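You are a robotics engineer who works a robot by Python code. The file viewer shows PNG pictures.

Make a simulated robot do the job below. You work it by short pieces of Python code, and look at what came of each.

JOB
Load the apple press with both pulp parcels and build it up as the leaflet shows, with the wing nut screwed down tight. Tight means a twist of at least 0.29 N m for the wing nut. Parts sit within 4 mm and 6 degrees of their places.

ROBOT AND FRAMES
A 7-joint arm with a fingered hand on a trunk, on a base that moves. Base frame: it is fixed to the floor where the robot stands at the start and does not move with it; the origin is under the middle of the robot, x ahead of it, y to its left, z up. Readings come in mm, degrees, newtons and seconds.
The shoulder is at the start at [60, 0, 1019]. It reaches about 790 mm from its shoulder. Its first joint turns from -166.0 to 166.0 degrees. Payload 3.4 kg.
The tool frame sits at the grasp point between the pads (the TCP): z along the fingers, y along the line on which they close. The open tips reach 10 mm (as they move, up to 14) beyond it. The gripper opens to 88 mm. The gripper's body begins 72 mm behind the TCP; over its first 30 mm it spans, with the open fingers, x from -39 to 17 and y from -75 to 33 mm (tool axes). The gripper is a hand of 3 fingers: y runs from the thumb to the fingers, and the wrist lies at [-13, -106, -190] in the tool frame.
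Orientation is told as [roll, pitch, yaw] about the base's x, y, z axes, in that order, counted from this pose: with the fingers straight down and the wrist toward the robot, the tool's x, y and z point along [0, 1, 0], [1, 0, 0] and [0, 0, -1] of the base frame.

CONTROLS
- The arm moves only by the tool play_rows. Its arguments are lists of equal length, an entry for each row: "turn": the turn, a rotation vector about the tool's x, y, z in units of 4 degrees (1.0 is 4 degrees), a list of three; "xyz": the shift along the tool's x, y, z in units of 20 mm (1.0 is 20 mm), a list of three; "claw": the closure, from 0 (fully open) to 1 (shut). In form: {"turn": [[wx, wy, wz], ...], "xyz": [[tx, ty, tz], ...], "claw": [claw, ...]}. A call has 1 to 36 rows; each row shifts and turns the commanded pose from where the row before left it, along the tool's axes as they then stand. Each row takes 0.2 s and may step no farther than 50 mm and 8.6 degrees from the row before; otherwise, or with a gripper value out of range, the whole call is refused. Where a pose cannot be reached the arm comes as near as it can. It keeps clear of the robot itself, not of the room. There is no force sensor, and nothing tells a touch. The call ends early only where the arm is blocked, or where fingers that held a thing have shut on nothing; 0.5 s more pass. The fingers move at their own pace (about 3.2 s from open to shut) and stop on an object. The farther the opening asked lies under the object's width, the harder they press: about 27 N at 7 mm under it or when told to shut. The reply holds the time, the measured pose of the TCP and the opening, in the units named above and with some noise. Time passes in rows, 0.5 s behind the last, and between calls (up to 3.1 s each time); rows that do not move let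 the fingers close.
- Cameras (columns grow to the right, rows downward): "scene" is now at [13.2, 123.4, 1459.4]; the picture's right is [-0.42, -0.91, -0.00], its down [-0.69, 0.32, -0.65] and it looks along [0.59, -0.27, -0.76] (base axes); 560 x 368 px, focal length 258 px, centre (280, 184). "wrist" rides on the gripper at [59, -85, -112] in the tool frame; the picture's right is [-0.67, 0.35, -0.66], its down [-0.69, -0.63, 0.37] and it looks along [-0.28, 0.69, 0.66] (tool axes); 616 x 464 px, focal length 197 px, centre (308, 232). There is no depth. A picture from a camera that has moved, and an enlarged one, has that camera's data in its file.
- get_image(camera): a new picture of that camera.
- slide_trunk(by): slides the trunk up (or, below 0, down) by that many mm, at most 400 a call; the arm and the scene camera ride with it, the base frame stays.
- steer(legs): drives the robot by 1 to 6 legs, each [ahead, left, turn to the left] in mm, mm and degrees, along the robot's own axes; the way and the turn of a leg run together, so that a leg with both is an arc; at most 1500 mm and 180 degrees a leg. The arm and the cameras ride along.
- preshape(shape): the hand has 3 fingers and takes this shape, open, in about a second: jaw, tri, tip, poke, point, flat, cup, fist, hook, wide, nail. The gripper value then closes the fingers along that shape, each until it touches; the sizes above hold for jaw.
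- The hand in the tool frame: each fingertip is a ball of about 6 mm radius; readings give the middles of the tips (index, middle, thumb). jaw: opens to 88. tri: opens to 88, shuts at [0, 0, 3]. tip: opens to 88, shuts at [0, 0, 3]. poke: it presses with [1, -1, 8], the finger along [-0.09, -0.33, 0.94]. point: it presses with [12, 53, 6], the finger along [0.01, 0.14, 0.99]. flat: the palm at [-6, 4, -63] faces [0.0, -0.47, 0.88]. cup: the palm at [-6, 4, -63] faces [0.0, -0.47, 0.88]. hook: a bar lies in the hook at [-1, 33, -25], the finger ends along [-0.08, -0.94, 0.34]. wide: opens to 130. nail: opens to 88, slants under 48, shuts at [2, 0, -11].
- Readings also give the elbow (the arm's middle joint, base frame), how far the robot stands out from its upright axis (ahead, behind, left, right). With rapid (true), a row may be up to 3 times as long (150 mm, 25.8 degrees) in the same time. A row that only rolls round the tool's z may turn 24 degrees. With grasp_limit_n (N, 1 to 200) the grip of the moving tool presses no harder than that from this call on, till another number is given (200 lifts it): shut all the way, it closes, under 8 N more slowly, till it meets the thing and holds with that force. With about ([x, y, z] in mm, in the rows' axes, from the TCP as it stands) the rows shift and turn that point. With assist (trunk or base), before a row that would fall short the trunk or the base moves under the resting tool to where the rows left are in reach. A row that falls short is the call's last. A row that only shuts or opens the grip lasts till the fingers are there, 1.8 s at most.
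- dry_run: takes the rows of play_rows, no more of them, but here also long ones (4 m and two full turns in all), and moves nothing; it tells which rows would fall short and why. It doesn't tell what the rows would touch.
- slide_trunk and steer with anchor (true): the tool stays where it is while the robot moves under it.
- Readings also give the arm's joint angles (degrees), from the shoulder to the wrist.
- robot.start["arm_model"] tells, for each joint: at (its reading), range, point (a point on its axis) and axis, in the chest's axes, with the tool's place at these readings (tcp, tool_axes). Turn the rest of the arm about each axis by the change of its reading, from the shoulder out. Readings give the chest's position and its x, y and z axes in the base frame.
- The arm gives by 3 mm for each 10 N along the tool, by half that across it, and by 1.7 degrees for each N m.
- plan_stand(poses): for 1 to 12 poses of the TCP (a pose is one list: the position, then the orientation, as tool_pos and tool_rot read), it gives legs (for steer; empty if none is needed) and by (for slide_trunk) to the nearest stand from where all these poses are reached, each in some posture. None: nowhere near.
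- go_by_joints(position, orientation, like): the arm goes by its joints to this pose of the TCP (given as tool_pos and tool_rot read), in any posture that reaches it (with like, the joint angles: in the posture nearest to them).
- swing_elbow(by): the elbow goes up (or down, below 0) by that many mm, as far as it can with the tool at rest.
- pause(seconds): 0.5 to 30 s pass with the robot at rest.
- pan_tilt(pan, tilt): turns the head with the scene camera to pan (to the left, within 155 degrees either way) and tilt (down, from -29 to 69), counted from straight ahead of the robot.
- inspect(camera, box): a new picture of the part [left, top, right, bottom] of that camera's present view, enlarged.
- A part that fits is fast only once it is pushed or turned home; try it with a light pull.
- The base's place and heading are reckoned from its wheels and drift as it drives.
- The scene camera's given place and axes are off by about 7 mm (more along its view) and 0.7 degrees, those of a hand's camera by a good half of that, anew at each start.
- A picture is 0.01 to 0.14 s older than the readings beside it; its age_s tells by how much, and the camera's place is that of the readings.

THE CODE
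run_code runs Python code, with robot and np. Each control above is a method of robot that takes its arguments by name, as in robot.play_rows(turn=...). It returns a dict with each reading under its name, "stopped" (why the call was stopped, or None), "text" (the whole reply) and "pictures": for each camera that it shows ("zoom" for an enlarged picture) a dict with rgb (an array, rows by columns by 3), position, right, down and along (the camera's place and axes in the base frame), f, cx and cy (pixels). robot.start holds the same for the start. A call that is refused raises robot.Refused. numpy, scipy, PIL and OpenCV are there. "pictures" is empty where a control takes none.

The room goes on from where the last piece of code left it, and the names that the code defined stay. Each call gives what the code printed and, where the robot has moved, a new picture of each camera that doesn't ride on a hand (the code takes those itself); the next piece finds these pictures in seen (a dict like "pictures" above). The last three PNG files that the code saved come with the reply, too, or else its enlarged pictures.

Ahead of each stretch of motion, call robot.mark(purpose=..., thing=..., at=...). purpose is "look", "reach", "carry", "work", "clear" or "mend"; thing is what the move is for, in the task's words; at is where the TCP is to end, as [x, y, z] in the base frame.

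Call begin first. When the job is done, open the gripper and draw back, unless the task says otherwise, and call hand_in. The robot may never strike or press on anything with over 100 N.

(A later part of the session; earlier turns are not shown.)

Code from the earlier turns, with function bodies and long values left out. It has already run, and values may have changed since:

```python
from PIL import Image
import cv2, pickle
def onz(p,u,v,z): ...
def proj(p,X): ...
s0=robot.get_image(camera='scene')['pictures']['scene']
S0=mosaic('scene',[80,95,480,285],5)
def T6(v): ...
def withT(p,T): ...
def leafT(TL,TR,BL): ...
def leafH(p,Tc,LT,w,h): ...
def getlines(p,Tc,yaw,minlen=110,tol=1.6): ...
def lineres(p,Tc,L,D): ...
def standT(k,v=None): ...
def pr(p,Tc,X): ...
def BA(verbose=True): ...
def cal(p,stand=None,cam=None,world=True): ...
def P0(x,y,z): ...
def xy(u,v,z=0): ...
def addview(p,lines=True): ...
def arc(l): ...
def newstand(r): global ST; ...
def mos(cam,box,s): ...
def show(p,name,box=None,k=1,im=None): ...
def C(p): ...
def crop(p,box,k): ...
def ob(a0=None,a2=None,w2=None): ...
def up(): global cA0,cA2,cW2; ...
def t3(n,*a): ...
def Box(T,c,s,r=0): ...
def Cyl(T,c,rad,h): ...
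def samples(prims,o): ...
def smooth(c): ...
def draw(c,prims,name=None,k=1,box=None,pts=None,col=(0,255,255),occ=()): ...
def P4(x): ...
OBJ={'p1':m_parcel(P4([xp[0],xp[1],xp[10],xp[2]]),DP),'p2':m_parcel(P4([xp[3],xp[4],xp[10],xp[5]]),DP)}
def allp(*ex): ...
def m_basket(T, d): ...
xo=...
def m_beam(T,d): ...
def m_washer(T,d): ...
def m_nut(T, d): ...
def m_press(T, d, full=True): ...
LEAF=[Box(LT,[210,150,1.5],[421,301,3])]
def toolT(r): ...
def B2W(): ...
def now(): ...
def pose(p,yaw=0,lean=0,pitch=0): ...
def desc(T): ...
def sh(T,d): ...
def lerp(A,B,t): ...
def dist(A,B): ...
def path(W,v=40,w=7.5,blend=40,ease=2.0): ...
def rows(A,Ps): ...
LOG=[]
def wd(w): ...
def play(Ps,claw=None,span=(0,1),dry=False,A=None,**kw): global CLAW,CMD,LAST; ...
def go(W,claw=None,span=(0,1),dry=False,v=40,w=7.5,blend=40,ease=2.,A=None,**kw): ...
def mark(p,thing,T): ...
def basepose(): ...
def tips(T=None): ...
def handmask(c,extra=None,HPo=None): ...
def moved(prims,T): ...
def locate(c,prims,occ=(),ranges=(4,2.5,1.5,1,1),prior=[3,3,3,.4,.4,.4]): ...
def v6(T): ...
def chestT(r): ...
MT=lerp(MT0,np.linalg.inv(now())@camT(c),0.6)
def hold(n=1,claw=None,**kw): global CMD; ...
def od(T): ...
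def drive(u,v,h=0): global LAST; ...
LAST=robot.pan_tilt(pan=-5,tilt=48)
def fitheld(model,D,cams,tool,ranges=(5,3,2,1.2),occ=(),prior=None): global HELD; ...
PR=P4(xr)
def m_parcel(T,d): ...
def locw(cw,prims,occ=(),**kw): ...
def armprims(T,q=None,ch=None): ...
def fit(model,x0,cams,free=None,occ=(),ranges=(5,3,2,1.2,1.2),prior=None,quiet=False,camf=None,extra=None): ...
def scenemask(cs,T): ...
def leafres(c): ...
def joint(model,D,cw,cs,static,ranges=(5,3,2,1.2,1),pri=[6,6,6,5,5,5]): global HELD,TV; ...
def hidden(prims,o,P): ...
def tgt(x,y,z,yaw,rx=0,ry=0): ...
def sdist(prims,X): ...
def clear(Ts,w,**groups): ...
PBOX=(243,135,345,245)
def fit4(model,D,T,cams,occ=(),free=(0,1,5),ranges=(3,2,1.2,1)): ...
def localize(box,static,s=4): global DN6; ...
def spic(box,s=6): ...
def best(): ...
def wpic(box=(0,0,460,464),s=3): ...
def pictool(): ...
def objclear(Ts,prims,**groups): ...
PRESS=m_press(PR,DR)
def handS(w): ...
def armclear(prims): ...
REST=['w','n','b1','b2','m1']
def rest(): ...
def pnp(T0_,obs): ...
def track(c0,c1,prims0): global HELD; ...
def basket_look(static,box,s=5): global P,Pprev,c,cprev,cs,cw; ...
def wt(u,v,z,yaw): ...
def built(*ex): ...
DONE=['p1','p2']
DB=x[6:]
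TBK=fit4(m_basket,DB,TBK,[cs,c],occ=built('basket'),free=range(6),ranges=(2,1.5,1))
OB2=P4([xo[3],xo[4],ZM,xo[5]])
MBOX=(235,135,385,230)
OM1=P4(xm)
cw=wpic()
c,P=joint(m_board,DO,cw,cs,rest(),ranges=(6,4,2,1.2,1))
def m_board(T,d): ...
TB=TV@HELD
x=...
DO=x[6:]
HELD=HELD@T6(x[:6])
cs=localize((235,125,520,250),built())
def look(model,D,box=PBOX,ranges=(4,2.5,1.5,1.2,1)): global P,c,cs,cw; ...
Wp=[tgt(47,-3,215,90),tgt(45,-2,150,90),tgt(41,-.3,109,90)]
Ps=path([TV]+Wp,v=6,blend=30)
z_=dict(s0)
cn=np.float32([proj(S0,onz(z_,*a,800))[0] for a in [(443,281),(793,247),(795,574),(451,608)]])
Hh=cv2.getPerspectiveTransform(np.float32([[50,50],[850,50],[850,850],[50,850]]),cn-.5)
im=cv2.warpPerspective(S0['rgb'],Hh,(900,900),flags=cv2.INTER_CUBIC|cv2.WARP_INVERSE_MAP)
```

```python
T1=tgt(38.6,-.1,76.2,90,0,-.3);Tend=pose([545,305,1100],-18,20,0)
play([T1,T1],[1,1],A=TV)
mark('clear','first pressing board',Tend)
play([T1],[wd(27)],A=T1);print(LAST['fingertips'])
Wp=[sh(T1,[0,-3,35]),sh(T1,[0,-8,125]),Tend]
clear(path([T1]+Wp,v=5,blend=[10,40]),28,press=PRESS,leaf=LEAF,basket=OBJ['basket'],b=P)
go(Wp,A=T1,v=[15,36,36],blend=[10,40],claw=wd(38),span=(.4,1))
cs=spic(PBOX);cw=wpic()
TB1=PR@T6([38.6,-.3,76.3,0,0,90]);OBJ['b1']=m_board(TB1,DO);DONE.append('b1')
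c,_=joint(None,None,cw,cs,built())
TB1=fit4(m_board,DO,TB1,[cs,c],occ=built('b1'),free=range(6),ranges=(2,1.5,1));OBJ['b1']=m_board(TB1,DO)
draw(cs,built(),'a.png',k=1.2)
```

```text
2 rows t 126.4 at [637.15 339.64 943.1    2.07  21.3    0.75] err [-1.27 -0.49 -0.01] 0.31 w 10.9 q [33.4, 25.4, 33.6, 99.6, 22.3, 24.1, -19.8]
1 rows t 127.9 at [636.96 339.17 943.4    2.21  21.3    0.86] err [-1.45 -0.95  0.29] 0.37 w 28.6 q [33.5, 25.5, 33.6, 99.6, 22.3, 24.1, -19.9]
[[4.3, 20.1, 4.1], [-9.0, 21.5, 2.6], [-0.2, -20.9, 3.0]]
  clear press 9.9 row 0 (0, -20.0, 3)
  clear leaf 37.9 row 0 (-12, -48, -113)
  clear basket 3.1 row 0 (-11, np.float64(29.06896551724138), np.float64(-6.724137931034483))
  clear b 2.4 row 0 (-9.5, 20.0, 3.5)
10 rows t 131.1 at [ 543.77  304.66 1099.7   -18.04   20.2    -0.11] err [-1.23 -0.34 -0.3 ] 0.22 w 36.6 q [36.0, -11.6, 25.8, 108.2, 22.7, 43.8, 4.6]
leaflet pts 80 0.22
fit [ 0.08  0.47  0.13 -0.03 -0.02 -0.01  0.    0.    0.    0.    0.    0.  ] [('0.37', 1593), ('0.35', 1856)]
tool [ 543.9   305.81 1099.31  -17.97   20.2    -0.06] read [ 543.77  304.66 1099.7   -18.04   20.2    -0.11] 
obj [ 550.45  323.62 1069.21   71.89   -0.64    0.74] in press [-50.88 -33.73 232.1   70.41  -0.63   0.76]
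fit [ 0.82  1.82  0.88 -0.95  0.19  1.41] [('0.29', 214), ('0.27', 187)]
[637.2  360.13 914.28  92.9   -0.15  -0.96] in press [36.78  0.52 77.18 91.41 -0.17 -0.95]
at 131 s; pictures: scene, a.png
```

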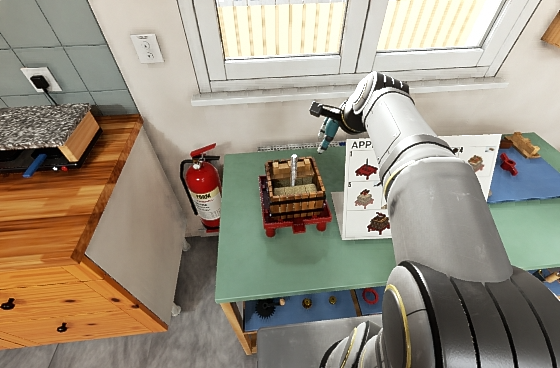

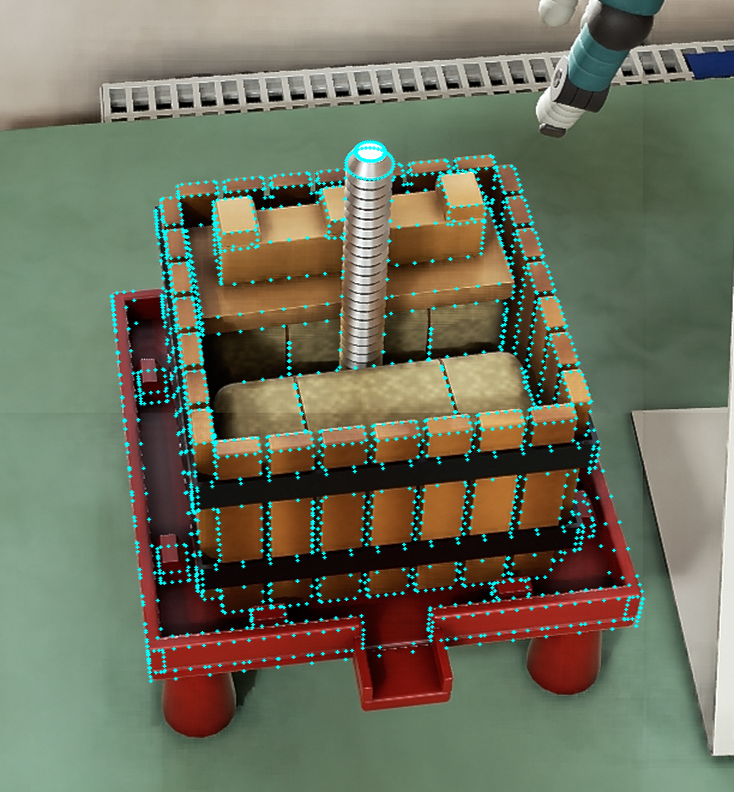

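```python
TB1=fit4(m_board,DO,PR@T6([37.4,.4,76.5,0,0,91.2]),[cs,c],occ=built('b1'),ranges=(1.5,1));OBJ['b1']=m_board(TB1,DO)
G=pose((OB2@np.r_[-21,0,30,1])[:3],-90+xo[5],30);HELD=np.linalg.inv(G)@OB2
print('at place');clear([tgt(-38.5,0,76.5,90)],29,press=PRESS,leaf=LEAF,basket=OBJ['basket'],b1=OBJ['b1'])
mark('reach','second pressing board',G)
drive(64,-485,-0.3)
cs=localize((10,130,420,290),rest());A=best()
Wp=[sh(G,[-45,10,120]),sh(G,[-2,0,40])]
clear(path([A]+Wp+[G],v=5),38,parts=rest())
r=go(Wp+[G],A=A,dry=True)
if 'every row' in r['text']:
    go(Wp,A=A,v=[42,28],w=8.2,blend=50)
    cw=wpic((0,0,616,464));cs=spic(MBOX,5);c,_=joint(None,None,cw,cs,rest());draw(c,rest(),'a.png',k=.6)
```

```text
fit [0.14 0.65 0.   0.   0.   0.31] [('0.31', 216), ('0.29', 188)]
[637.17 360.13 913.6   92.99   0.     0.  ] in press [36.75  0.53 76.5  91.51  0.    0.  ]
at place
  clear press 7.2 row 0 (4.5, np.float64(28.83448275862069), np.float64(-6.655172413793103))
  clear leaf 61.4 row 0 (-12, -48, -113)
  clear basket 3.0 row 0 (0, -20.5, 3)
  clear b1 20.1 row 0 (-11, np.float64(29.586206896551722), np.float64(-6.655172413793103))
leg [   3.59 -781.56    0.2 ] None t 135.5 [  65.05 -477.7    -0.7 ] [529.0, 273.0, 281.0, 276.0] w 36.6
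leaflet pts 158 0.05
fit [ 0.12 -0.15  0.   -0.   -0.02 -0.03 -0.01 -0.01  0.  ] [('0.40', 669)]
stand [-3.28  4.64  0.27  0.    0.11  0.11 -0.02 -0.01  0.01] [  60.66 -474.08   -0.43]
  clear parts 4.0 row 84 (-9.5, 25.0, 3.5)
15 rows: every row is in reach
fingertips at the last pose, as now bent (base frame): [[590.0, -816.0, 818.0], [577.0, -812.0, 811.0], [599.0, -765.0, 816.0]]
14 rows t 138.8 at [ 777.69 -604.21  859.9   -90.43   29.9    -0.  ] err [-1.19  0.22 -0.1 ] 0.22 w 36.2 q [8.6, 65.8, 15.1, 46.4, -65.0, 54.1, 128.7]
fit [ 2.65 -0.5   1.65 -0.06  0.02  0.14  0.    0.    0.    0.    0.    0.  ] [('0.25', 169), ('0.33', 403)]
tool [ 780.17 -602.99  859.1   -90.6    29.88    0.16] read [ 777.69 -604.21  859.9   -90.43   29.9    -0.  ] 
obj [ 801.1  -603.31  829.05   -0.68   -0.13    0.13] in press [ 175.71 -966.83   -8.05   -2.16   -0.13    0.13]
at 139 s; pictures: scene, a.png
```

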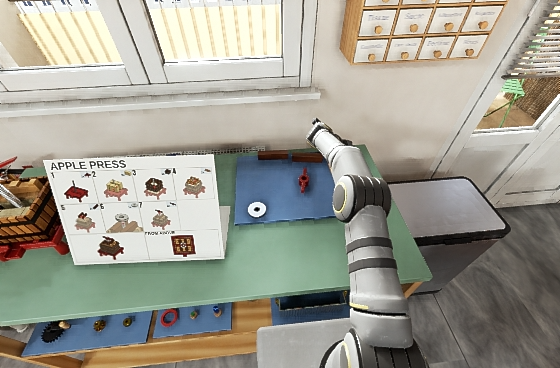

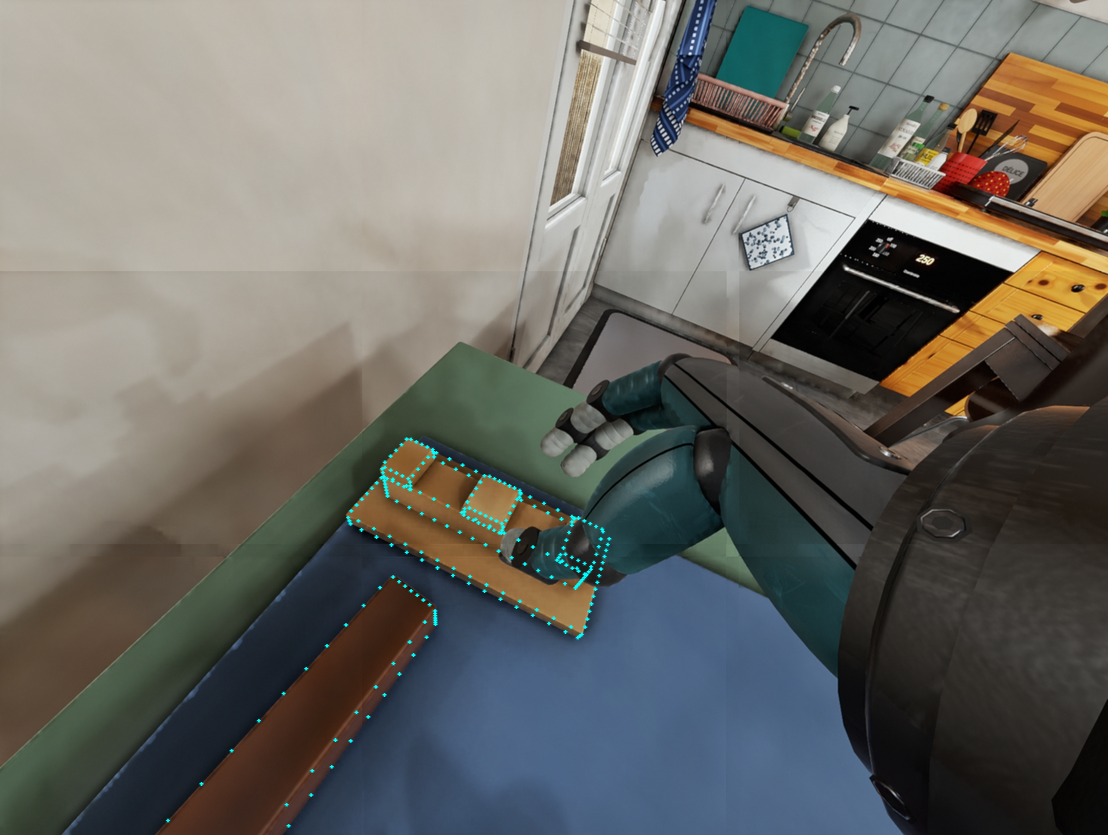

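```python
go([G],A=TV,v=14,claw=wd(33))
play([G],[1],A=G);print(LAST['fingertips'])
if 8<LAST['gripper_width']<26:
    REST.remove('b2')
    mark('carry','second pressing board',tgt(-38.5,0,76.5,90))
    go([sh(G,[-4,0,60]),pose([690,-560,980],-62,30),wt(550,-440,1075,91.5)],A=G,v=[14,36,38],w=7.5,blend=[20,60],ease=2)
cw=wpic();cs=spic((225,90,375,230),5)
c,P=joint(m_board,DO,cw,cs,rest(),ranges=(6,4,2,1.2,1))
draw(cs,P,'b.png',k=1.2)
```

```text
5 rows t 141.0 at [ 780.58 -606.73  820.5   -90.37   29.9     0.12] err [-0.31 -2.3   0.5 ] 0.24 w 32.7 q [7.7, 70.9, 13.2, 44.1, -65.7, 51.6, 131.2]
1 rows t 142.5 at [ 780.77 -606.68  820.3   -90.43   29.9    -0.  ] err [-0.11 -2.25  0.3 ] 0.22 w 11.6 q [7.7, 70.9, 13.2, 44.0, -65.7, 51.7, 131.2]
[[5.9, 10.4, 3.3], [-9.6, 13.8, 3.5], [-0.9, -14.0, 2.1]]
19 rows t 146.8 at [ 548.71 -464.54 1106.1     1.48   30.2     0.23] err [-1.84 -3.55  1.1 ] 0.31 w 11.4 q [97.0, 34.5, 105.1, 101.1, -10.1, 47.7, 11.1]
leaflet pts 77 0.19
fit [-0.61 -0.53 -1.07  0.02 -0.07  0.28  0.65  0.27 -0.81  1.3  -2.79 -0.99] [('0.28', 282), ('0.27', 554)]
tool [ 548.3  -464.54 1106.15    1.3    30.03    0.07] read [ 548.71 -464.54 1106.1     1.48   30.2     0.23] 
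obj [ 547.3  -444.88 1076.2    92.76   -2.78    0.48] in press [ -73.91 -801.89  239.1    91.28   -2.76    0.55]
at 147 s; pictures: scene, b.png
```

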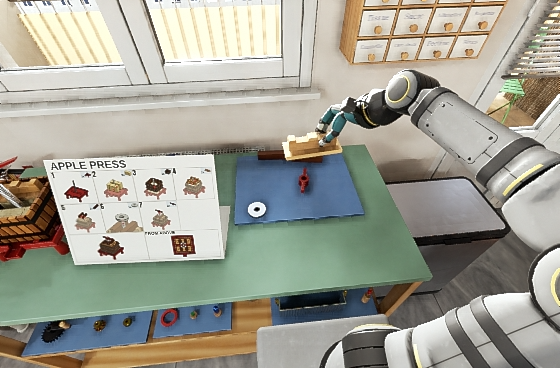

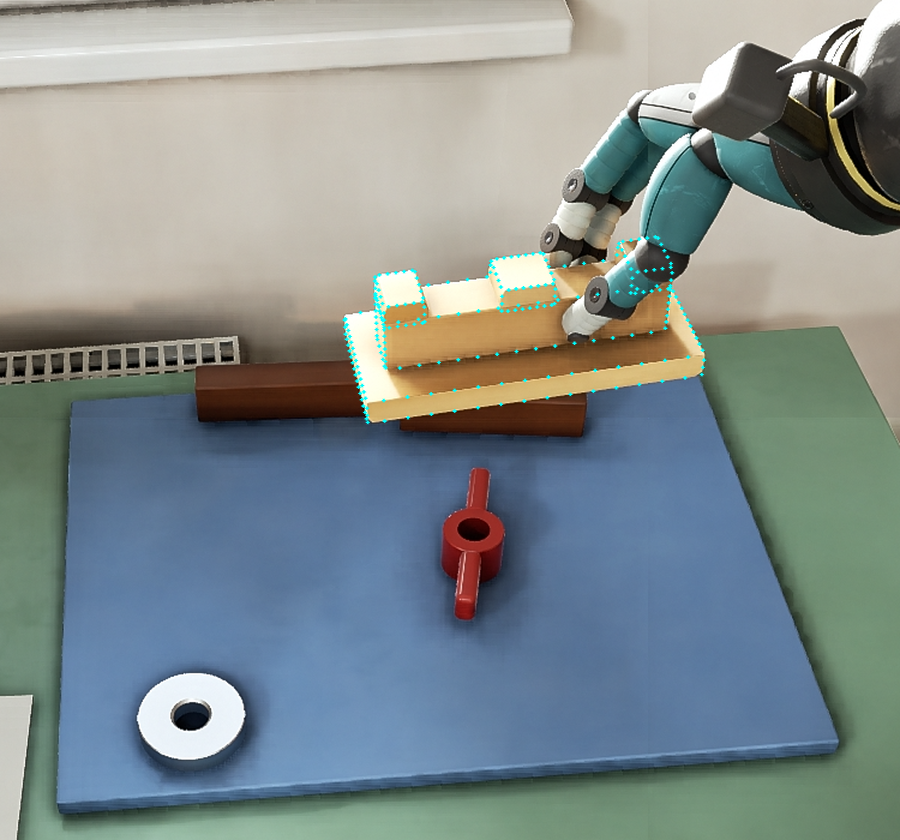

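```python
armclear(LEAF);print(LAST['stands out'])
drive(61,295,-0.3)
cs=localize((235,125,520,250),built())
look(m_board,DO,(235,95,355,245))
Wp=[tgt(-47,-4,190,90),tgt(-41,-.3,109,90)]
Ps=path([TV]+Wp,v=6,blend=30);clear(Ps,20,leaf=LEAF,press=PRESS);objclear(Ps,m_board(HELD,DO)[:1],press=PRESS,leaf=LEAF,basket=OBJ['basket']);armclear(LEAF)
r=go(Wp,A=TV,v=24,blend=30,dry=True);draw(cs,P+built(),'b.png',k=.8)
```

```text
forearm clear 406 elbow [ 138.56 -616.19 1236.2 ]
[533.0, 273.0, 281.0, 276.0]
leg [ -4.51 768.87   0.13] None t 151.0 [ 59.52 300.53  -0.23] [533.0, 274.0, 281.0, 274.0] w 11.4
leaflet pts 142 0.05
fit [-0.23  0.24  0.01  0.    0.19  0.21  0.02  0.02 -0.01] [('0.40', 1840)]
stand [-1.76 -3.6   0.15  0.01  0.37  0.4   0.07  0.02 -0.02] [ 58.77 296.6   -0.08]
leaflet pts 38 0.17
fit [-0.24  0.41 -0.99 -0.   -0.03 -0.23  0.01 -0.35 -0.48  0.03 -0.07  0.23] [('0.32', 805), ('0.31', 1923)]
tool [ 544.56  308.02 1106.42    2.2    29.96    0.27] read [ 545.07  308.4  1105.8     2.02   30.     -0.  ] 
obj [ 543.02  327.34 1076.85   93.37   -2.92    0.41] in press [-58.21 -29.81 239.74  91.89  -2.91   0.48]
  clear leaf 67.7 row 24 (-10, 25, -67)
  clear press 11.9 row 24 (4.5, np.float64(24.455555555555556), np.float64(-7.0))
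  obj clear press 4.9 row 24 of 25
  obj clear leaf 72.8 row 4 of 25
  obj clear basket 9.6 row 24 of 25
  forearm clear 232 elbow [ 134.96  152.14 1241.5 ]
8 rows: every row is in reach
fingertips at the last pose, as now bent (base frame): [[646.0, 182.0, 974.0], [643.0, 170.0, 966.0], [620.0, 183.0, 972.0]]
at 151 s; pictures: scene, b.png
```

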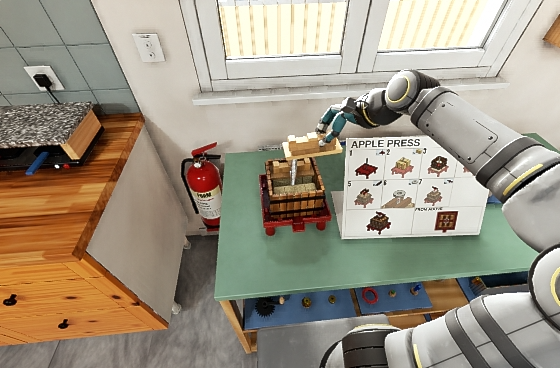

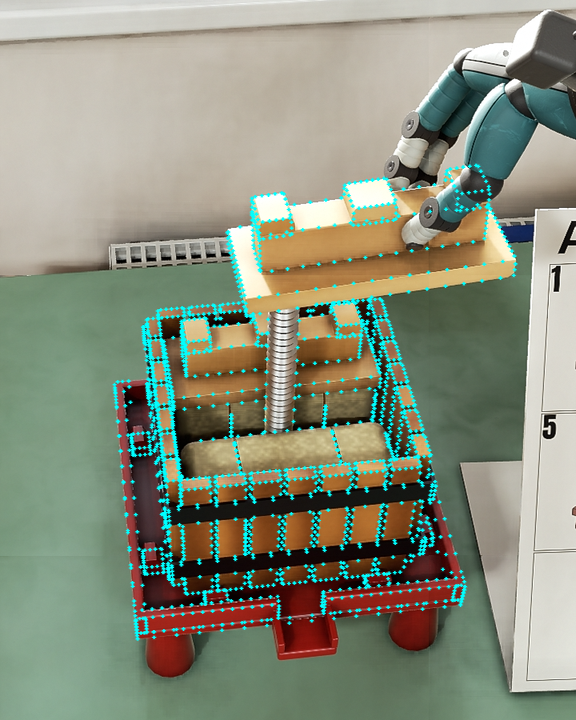

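```python
mark('carry','second pressing board',tgt(-38.5,0,76.5,90))
go(Wp,A=TV,v=24,blend=30)
look(m_board,DO);armclear(LEAF)
e=od(np.linalg.inv(PR)@TV@HELD)
if abs(e[0]+41)<3.5 and abs(e[1])<3.5 and abs(e[2]-109)<3:
    go([tgt(-38.4,0,104,90),tgt(-38.4,0,77.6,90)],A=TV,v=[4,7],blend=2)
    look(m_board,DO)
draw(cs,P+built(),'a.png',k=1.2);draw(c,P+built(),'b.png',box=(300,300,1300,1250),k=.8)
```

```text
8 rows t 152.9 at [559.31 336.41 973.8    0.18  33.1    0.48] err [-0.79 -0.04 -0.87] 0.47 w 11.4 q [84.4, 38.2, 86.8, 117.1, -12.6, 22.5, 9.4]
fit [-1.44  0.44 -0.73  0.06 -0.01  0.2   0.38 -0.03 -0.52 -0.76 -0.34 -0.45] [('0.19', 965), ('0.32', 1687)]
tool [559.84 336.06 974.13  -0.12  32.95   0.33] read [559.31 336.41 973.8    0.18  33.1    0.48] 
obj [559.55 356.82 946.11  91.01  -0.26  -0.41] in press [-40.93  -0.78 109.01  89.53  -0.27  -0.4 ]
  forearm clear 137 elbow [ 170.09  137.72 1220.3 ]
8 rows t 154.8 at [563.95 336.89 942.5    0.78  33.     0.48] err [ 1.23  0.1  -0.13] 0.67 w 11.3 q [79.6, 40.7, 80.7, 118.1, -14.4, 18.3, 7.9]
fit [-1.26 -0.01 -1.13 -0.11  0.04  0.17  0.71 -0.68  0.06 -0.6  -0.55  3.55] [('0.19', 1031), ('0.28', 1677)]
tool [563.27 337.42 942.63   0.52  32.96   0.35] read [563.95 336.89 942.5    0.78  33.     0.48] 
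obj [562.56 358.54 914.75  88.33  -0.77   1.03] in press [-37.88   0.87  77.65  86.85  -0.74   1.05]
at 155 s; pictures: scene, a.png, b.png
```

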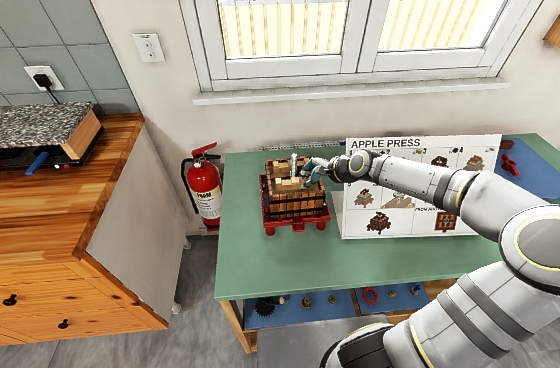

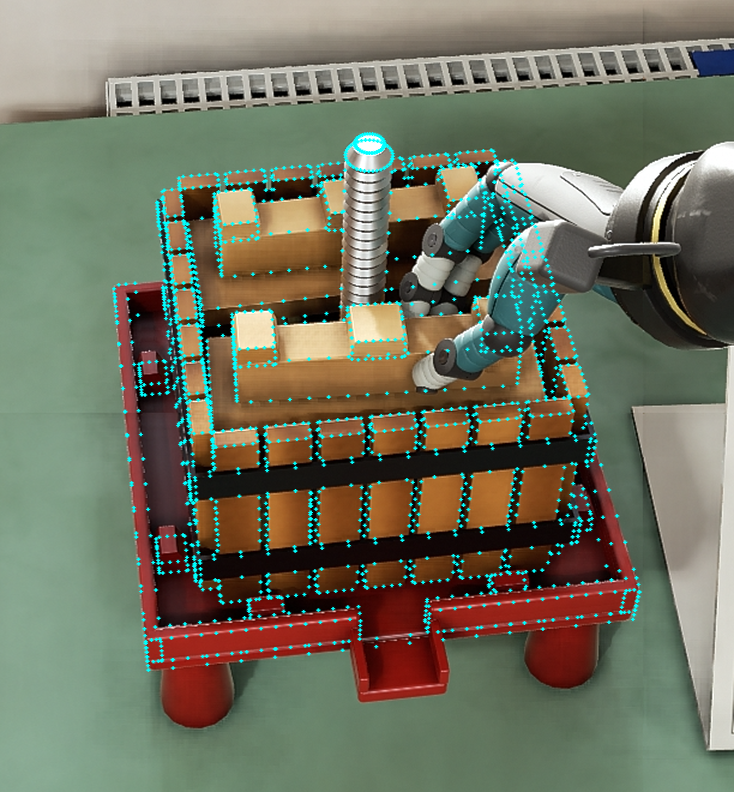

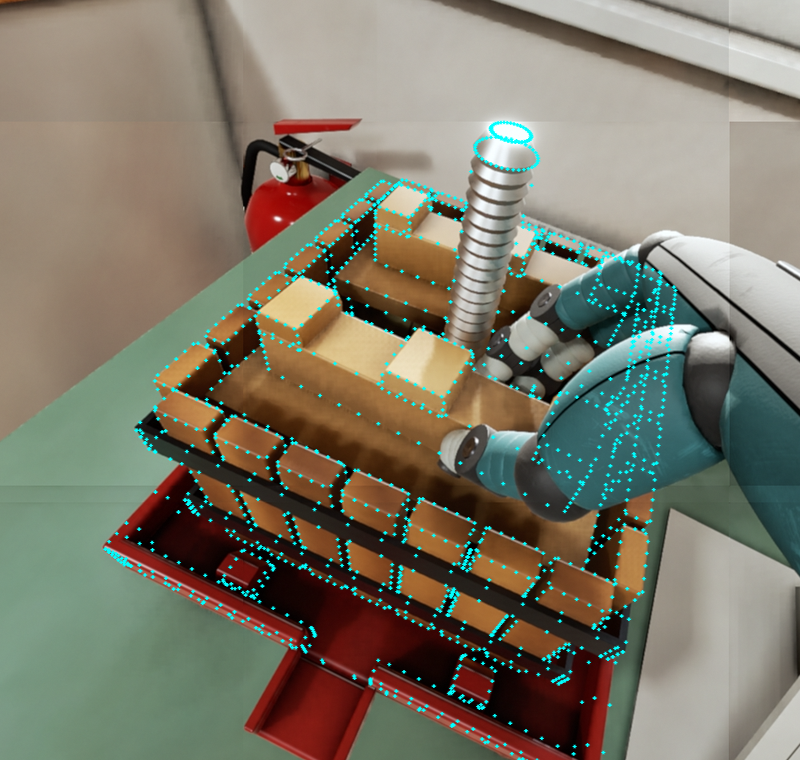

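```python
cs=localize((235,125,520,250),PRESS)
look(m_board,DO)
T=fit4(m_basket,DB,TBK,[cs,c],occ=built('basket')+P,ranges=(2,1.5,1))
T=fit4(m_board,DO,TB1,[cs,c],occ=built('b1')+P,ranges=(2,1.5,1))
print(LAST['fingertips'],LOG[-2]['fingertips'])
c2=withT(wpic((140,190,360,360),6),TV@MT);draw(c2,P,'a.png',occ=built());show(cs,'b.png',box=(100,100,560,500),k=2.5)
```

```text
leaflet pts 96 0.06
fit [ 0.12  0.03 -0.01  0.    0.03  0.04 -0.    0.   -0.  ] [('0.46', 558)]
stand [ 0.66 -0.17 -0.04  0.    0.19  0.21  0.04  0.01 -0.01] [ 59.41 296.39  -0.11]
fit [-0.97 -0.71 -1.01 -0.07  0.03  0.15  0.09 -0.15 -0.22  0.08 -0.05  0.26] [('0.19', 1039), ('0.30', 1665)]
tool [563.28 337.42 942.68   0.5   32.95   0.31] read [564.66 336.59 942.5    0.75  33.     0.48] 
obj [562.36 358.47 915.02  88.15  -0.82   1.27] in press [-38.07   0.8   77.91  86.67  -0.79   1.29]
fit [ 0.11 -0.14  0.    0.    0.    0.03] [('0.28', 948), ('0.17', 536)]
[600.48 358.16 838.53   1.49  -0.05   0.07] in press [ 0.03 -0.49  1.43  0.01 -0.05  0.08]
fit [ 0.13 -0.05  0.    0.    0.    0.08] [('0.30', 148), ('0.21', 88)]
[637.21 360.27 913.6   93.07   0.     0.  ] in press [36.79  0.66 76.5  91.59  0.    0.  ]
[[5.9, 11.1, 3.5], [-9.1, 11.4, 1.9], [1.9, -15.1, 1.7]] [[5.9, 11.1, 3.5], [-9.5, 12.1, 2.5], [-0.5, -13.9, 2.1]]
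at 155 s; pictures: a.png, b.png
```

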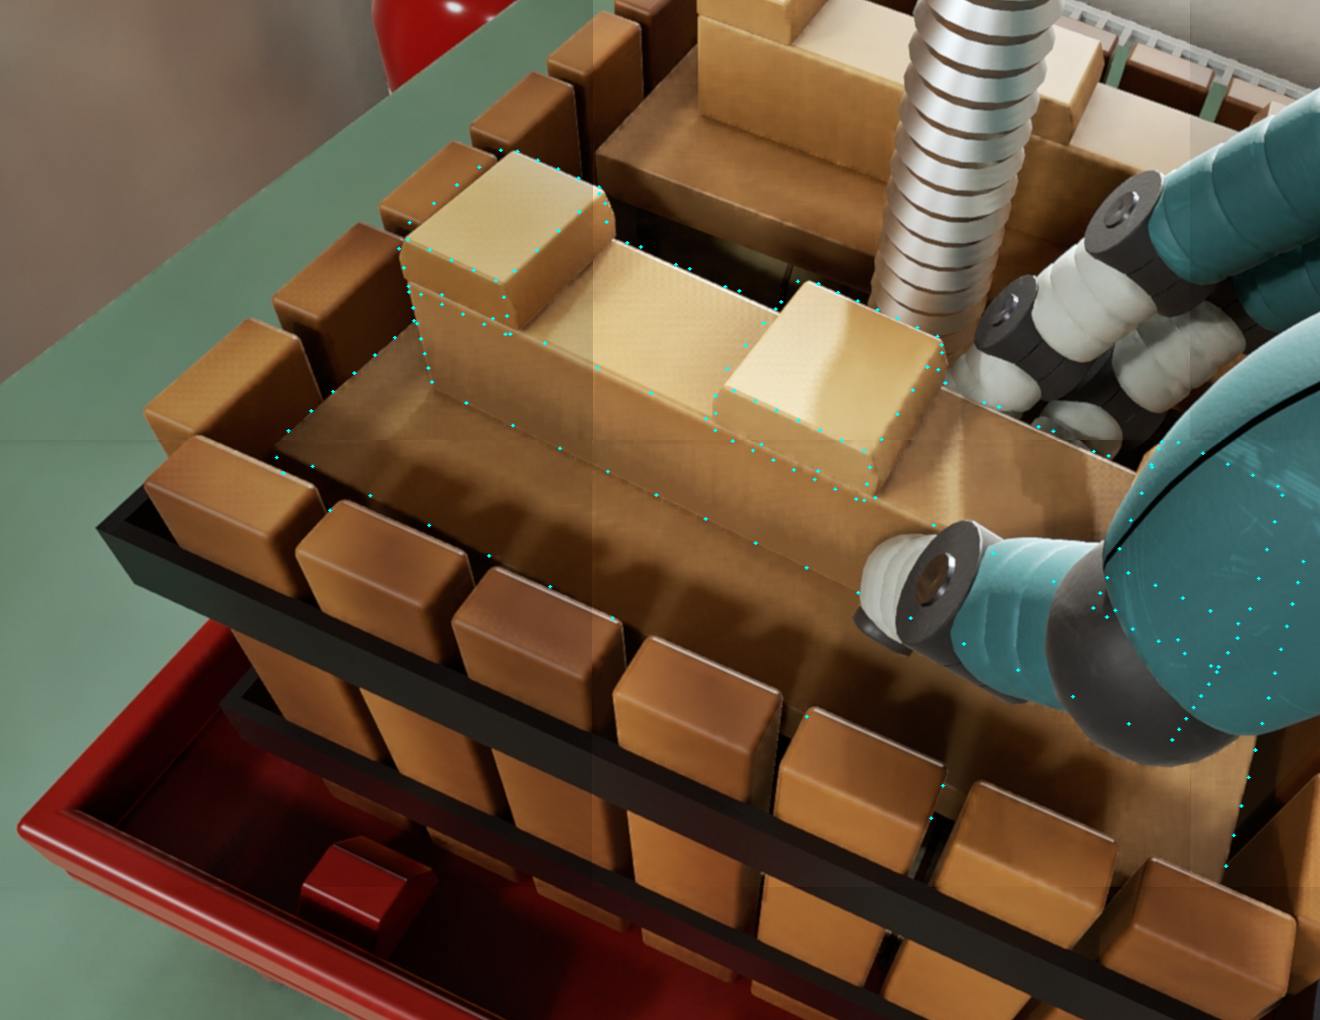

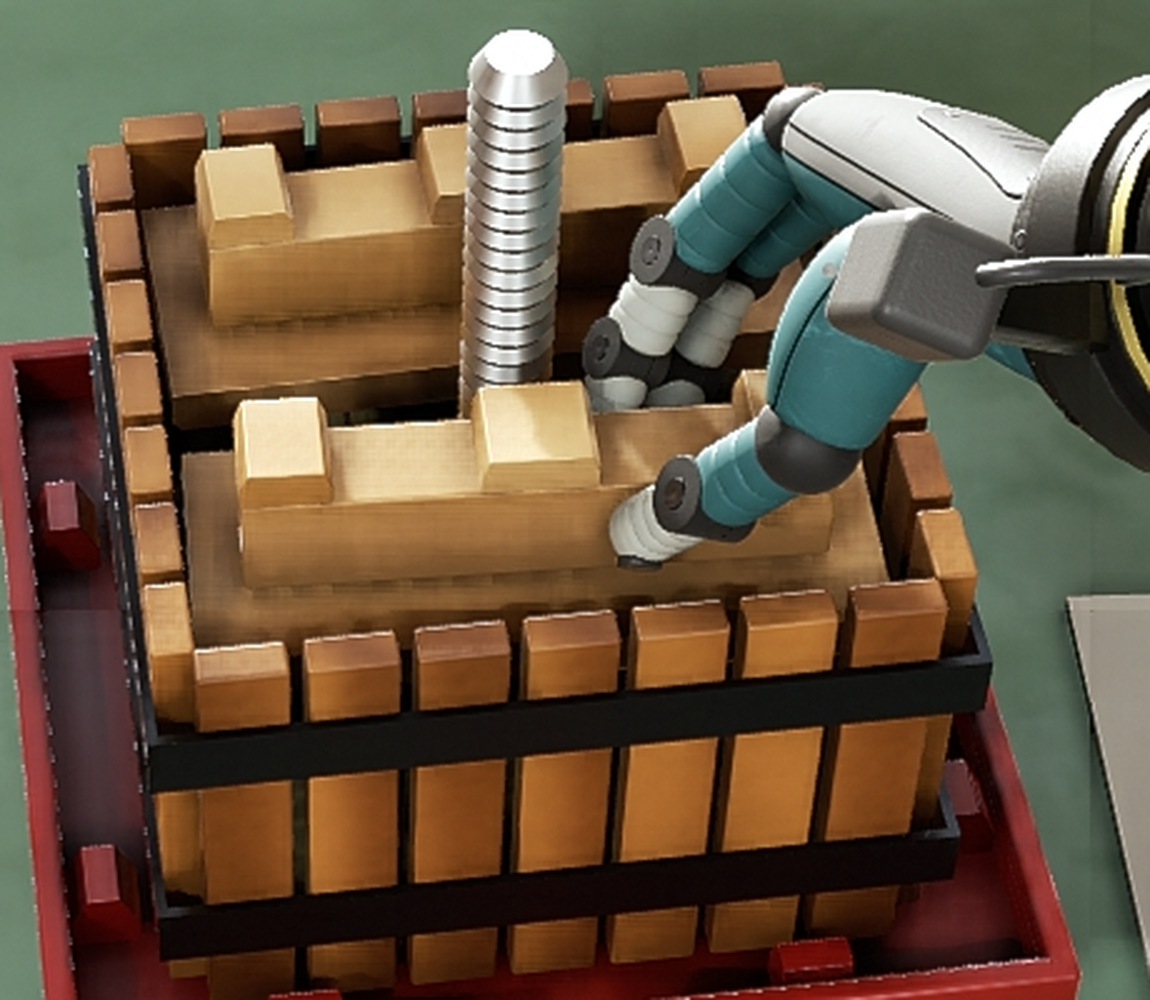

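```python
T1=tgt(-38.3,0.2,77.3,90.3);T2=tgt(-38.3,0.2,76.2,90.3)
play([lerp(TV,T1,.5),T1,T2],A=TV)
look(m_board,DO);print(LAST['fingertips']);show(cs,'b.png',box=(100,100,560,500),k=1.5)
```

```text
3 rows t 155.6 at [563.94 335.45 942.6    5.17  34.18   1.93] err [ 0.13 -1.03  1.92] 0.47 w 11.3 q [79.8, 46.1, 81.1, 116.6, -15.9, 20.5, 3.5]
fit [-0.81  0.67 -0.41  0.01  0.    0.14  0.    0.15 -0.09 -0.66 -0.5   0.59] [('0.18', 1039), ('0.32', 1675)]
tool [563.34 336.07 941.39   4.9   34.12   1.79] read [563.94 335.45 942.6    5.17  34.18   1.93] 
obj [562.25 357.4  914.06  90.87  -0.09  -0.17] in press [-38.22  -0.27  76.96  89.39  -0.09  -0.16]
[[5.9, 11.1, 3.5], [-9.1, 11.4, 1.9], [1.9, -15.1, 1.7]]
at 156 s; pictures: scene, b.png
```

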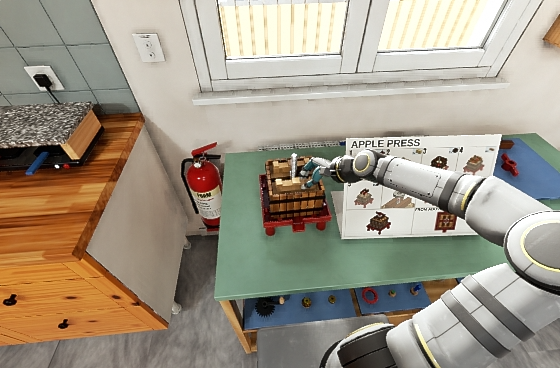

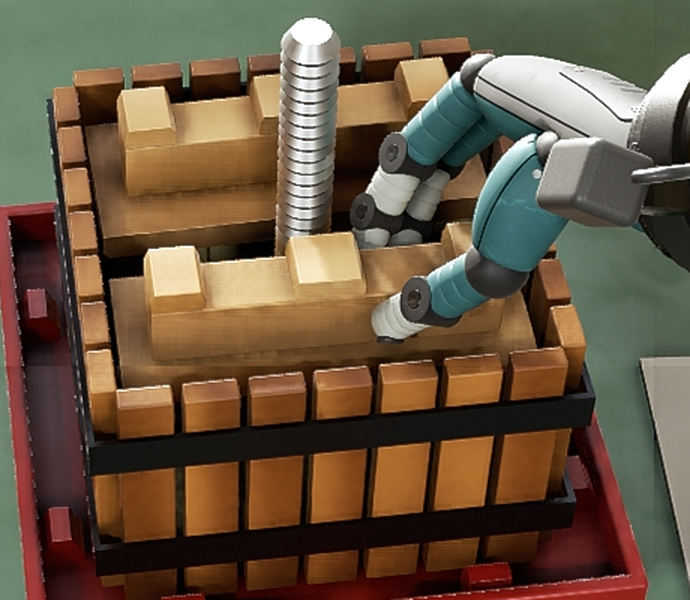

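```python
Tend=pose([560,300,1100],0,8,12)
mark('clear','second pressing board',Tend)
play([TV],[wd(28)],A=TV);print(LAST['fingertips'])
look(m_board,DO);show(cs,'b.png',box=(100,100,560,500),k=1.5)
```

```text
1 rows t 157.2 at [563.78 335.3  942.5    5.17  34.18   1.93] err [ 0.44 -0.77  1.11] 0.24 w 30.6 q [79.8, 46.2, 81.0, 116.6, -15.9, 20.5, 3.5]
[[4.5, 20.2, 2.9], [-9.2, 24.0, 2.6], [0.9, -21.6, 3.1]]
fit [-0.7   0.63 -0.48  0.01  0.03  0.14  0.51  0.04 -0.1  -0.29 -0.43  0.38] [('0.18', 1035), ('0.32', 1669)]
tool [563.22 335.88 941.36   4.92  34.19   1.82] read [563.78 335.3  942.5    5.17  34.18   1.93] 
obj [562.35 357.42 914.27  90.39  -0.43  -0.23] in press [-38.12  -0.25  77.17  88.91  -0.44  -0.22]
at 157 s; pictures: scene, b.png
```

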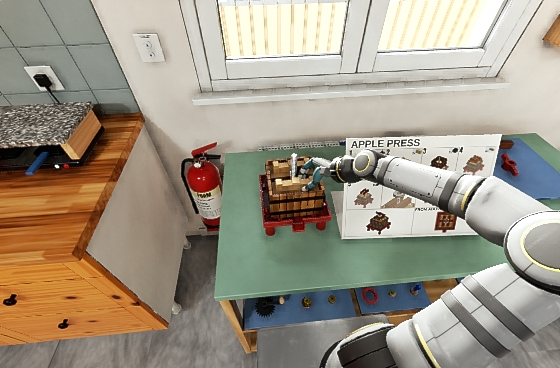

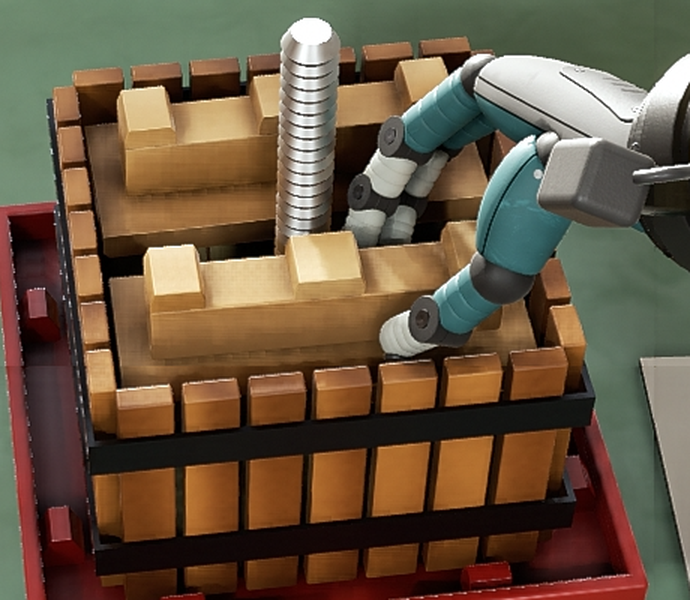

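```python
TB2=TV@HELD;Tend=pose([570,305,1100],-8,22,8)
Wp=[sh(TV,[0,-4,35]),sh(TV,[0,-12,110]),Tend]
clear(path([TV]+Wp,v=5,blend=[10,40]),30,press=PRESS,leaf=LEAF,basket=OBJ['basket'],b=P)
mark('clear','second pressing board',Tend)
go(Wp,A=TV,v=[15,36,36],blend=[10,40],claw=wd(42),span=(.4,1))
cs=spic(PBOX);cw=wpic()
OBJ['b2']=m_board(TB2,DO);DONE.append('b2')
c,_=joint(None,None,cw,cs,built())
TB2=fit4(m_board,DO,TB2,[cs,c],occ=built('b2'),free=range(6),ranges=(2,1.5,1));OBJ['b2']=m_board(TB2,DO)
draw(cs,built(),'a.png',k=1.2)
def beamG(O,s,h,lean,pitch):
    yaw=np.degrees(np.arctan2(O[1,0],O[0,0]))-90
    return pose((O@np.r_[-s,0,h,1])[:3],yaw,lean,pitch)@T6([0,0,-3.3,0,0,0])
G=beamG(OM1,18.5,17.5,20,8);HELD=np.linalg.inv(G)@OM1
print('tips',(np.array([[4.5,18,3.5,1],[-9.5,18,3.5,1],[0,-18.6,3,1]])@(np.linalg.inv(OM1)@G).T)[:,:3])
for w_ in(24,34):clear([tgt(0,-24.3,111,0)],w_,press=PRESS,leaf=LEAF,b=OBJ['b1']+OBJ['b2'])
mark('reach','first beam',G)
drive(65,-520,-0.3)
cs=localize((0,130,420,290),rest());A=best()
Wp=[sh(G,[-45,5,120]),sh(G,[-2,0,40])]
clear(path([A]+Wp+[G],v=5),42,parts=rest())
r=go(Wp+[G],A=A,dry=True);print(G@np.r_[-13,-106,-190,1])
```

```text
clear press 7.1 row 0 (4.5, np.float64(29.341379310344827), np.float64(-6.586206896551724))
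  clear leaf 52.2 row 0 (-12, -48, -113)
  clear basket 3.0 row 0 (0, -21.0, 3)
  clear b 2.5 row 0 (-9.5, 21.0, 3.5)
9 rows t 159.5 at [ 570.55  306.35 1099.1    -7.72   21.91    7.98] err [ 0.55  1.35 -0.9 ] 0.30 w 40.8 q [110.4, 20.4, 114.6, 107.7, -12.7, 32.8, 21.8]
leaflet pts 61 0.17
fit [-1.1   1.12 -0.09  0.03  0.01 -0.14  0.    0.    0.    0.    0.    0.  ] [('0.30', 1552), ('0.34', 1918)]
tool [ 570.94  307.04 1099.     -7.56   21.83    8.03] read [ 570.55  306.35 1099.1    -7.72   21.91    7.98] 
obj [ 577.59  321.41 1068.22   75.41  -13.52   -3.67] in press [-23.81 -36.64 231.12  73.89 -13.61  -3.31]
fit [ 0.   -0.22  0.11 -0.   -0.21  0.59] [('0.26', 208), ('0.15', 186)]
[562.56 357.42 914.39  90.99  -0.22  -0.24] in press [-37.9   -0.25  77.28  89.5   -0.23  -0.23]
tips [[-15.06 -17.85  21.21]
 [-28.22 -17.85  16.42]
 [-17.72  18.46  15.35]]
  clear press 3.3 row 0 (0, -18.0, 3)
  clear leaf 80.3 row 0 (-12, np.float64(36.0), -27)
  clear b 1.8 row 0 (-9.5, 18.0, 3.5)
  clear press 2.0 row 0 (0, -23.0, 3)
  clear leaf 77.4 row 0 (-12, np.float64(39.10344827586207), -27)
  clear b 2.5 row 0 (-9.5, 23.0, 3.5)
leg [   8.54 -816.37   -0.19] None t 163.9 [  73.24 -530.36    0.09] [562.0, 273.0, 265.0, 263.0] w 41.2
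leaflet pts 158 0.05
fit [-0.08  0.1  -0.01 -0.   -0.09 -0.09 -0.    0.   -0.  ] [('0.40', 432)]
stand [-1.63  4.67 -0.07 -0.    0.    0.   -0.01  0.01 -0.01] [  70.44 -526.28    0.02]
  clear parts 8.2 row 76 (-9.5, 27.0, 3.5)
12 rows: every row is in reach
fingertips at the last pose, as now bent (base frame): [[680.0, -727.0, 813.0], [675.0, -739.0, 808.0], [630.0, -706.0, 804.0]]
[ 678.98 -568.82  969.07    1.  ]
at 164 s; pictures: scene, a.png
```

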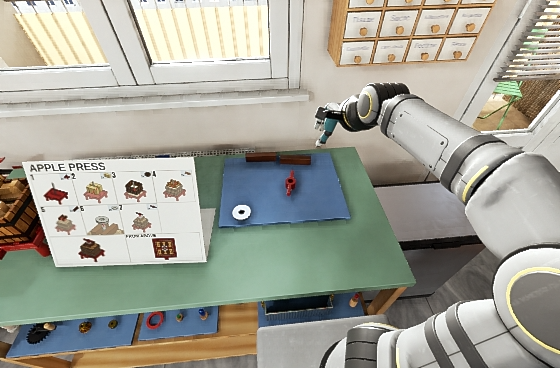

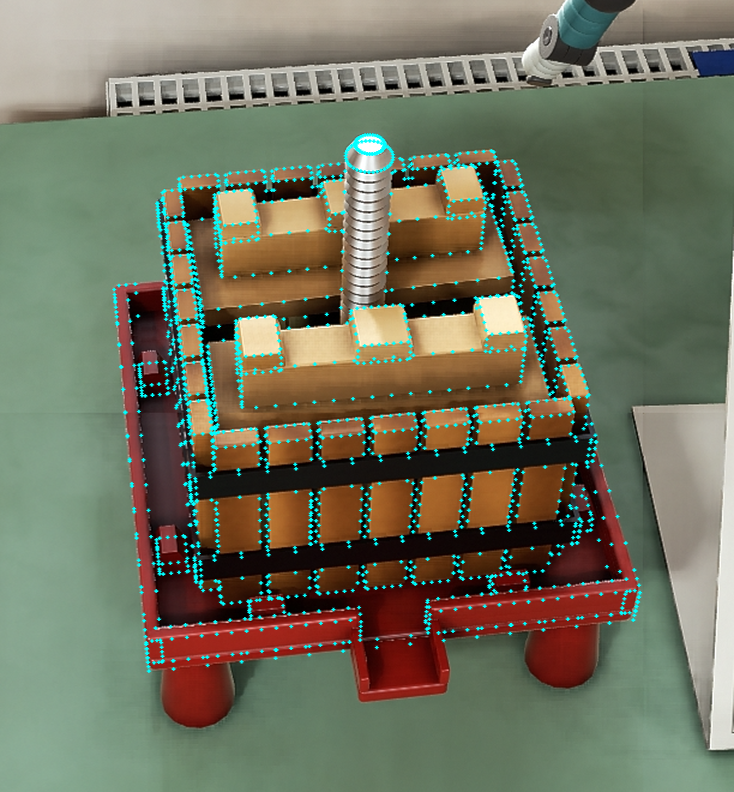

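```python
def shoulder():return (B2W()@chestT(LAST)@np.r_[61,0,0,1])[:3]
for pt in (5,3,2,1):
    G=beamG(OM1,20.5,18.5,18,pt);print(pt,np.linalg.norm((G@np.r_[-13,-106,-190,1])[:3]-shoulder()))
    go([sh(G,[-45,5,120]),sh(G,[-2,0,40]),G],A=A,dry=True)
G=beamG(OM1,20.5,18.5,18,5);HELD=np.linalg.inv(G)@OM1
print('tips',(np.array([[4.5,18,3.5,1],[-9.5,18,3.5,1],[0,-18.6,3,1]])@(np.linalg.inv(OM1)@G).T)[:,:3])
for w_ in(24,34):clear([tgt(0,-24.3,111,0)],w_,press=PRESS,leaf=LEAF,b=OBJ['b1']+OBJ['b2'])
Wp=[sh(G,[-45,5,120]),sh(G,[-2,0,40])]
if 'every row' in go(Wp+[G],A=A,dry=True)['text']:
    go(Wp,A=A,v=[42,28],blend=50);armclear(LEAF)
    cw=wpic();cs=spic((215,130,365,230),5);c,_=joint(None,None,cw,cs,rest());draw(c,rest(),'a.png',k=.6);draw(cs,rest(),'b.png',k=1.5,pts=tips(TV))
```

```text
5 560.9514083951734
12 rows: every row is in reach
fingertips at the last pose, as now bent (base frame): [[680.0, -728.0, 813.0], [674.0, -740.0, 808.0], [629.0, -708.0, 807.0]]
3 567.0058811177039
12 rows: every row is in reach
fingertips at the last pose, as now bent (base frame): [[680.0, -728.0, 812.0], [675.0, -740.0, 808.0], [629.0, -708.0, 808.0]]
2 570.1082718414644
12 rows: every row is in reach
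fingertips at the last pose, as now bent (base frame): [[680.0, -728.0, 811.0], [675.0, -740.0, 807.0], [629.0, -708.0, 808.0]]
1 573.258442219239
12 rows: every row is in reach
fingertips at the last pose, as now bent (base frame): [[680.0, -728.0, 811.0], [675.0, -740.0, 807.0], [629.0, -709.0, 809.0]]
tips [[-16.64 -17.95  21.19]
 [-29.96 -17.95  16.87]
 [-20.09  18.56  17.24]]
  clear press 5.5 row 0 (0, -18.0, 3)
  clear leaf 78.7 row 0 (-12, np.float64(36.0), -27)
  clear b 2.3 row 0 (-9.5, 18.0, 3.5)
  clear press 4.4 row 0 (0, -23.0, 3)
  clear leaf 75.8 row 0 (-12, np.float64(39.10344827586207), -27)
  clear b 2.7 row 0 (-9.5, 23.0, 3.5)
12 rows: every row is in reach
fingertips at the last pose, as now bent (base frame): [[680.0, -728.0, 813.0], [674.0, -740.0, 808.0], [629.0, -708.0, 807.0]]
12 rows t 167.0 at [ 819.45 -520.92  852.1    -8.91   18.03    5.05] err [1.51 0.05 0.47] 0.21 w 41.3 q [18.0, 72.8, 38.8, 39.9, -33.2, 30.5, 19.3]
  forearm clear 318 elbow [ 382.68 -586.12 1070.  ]
fit [-0.12  0.4   0.32 -0.03 -0.11  0.    0.    0.    0.    0.    0.    0.  ] [('0.15', 173), ('0.29', 428)]
tool [ 820.17 -520.83  851.75   -9.03   18.05    5.  ] read [ 819.45 -520.92  852.1    -8.91   18.03    5.05] 
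obj [ 823.83 -499.61  830.14   80.97    0.05   -0.01] in press [ 201.11 -863.75   -6.96   79.49    0.05   -0.01]
at 167 s; pictures: scene, a.png, b.png
```

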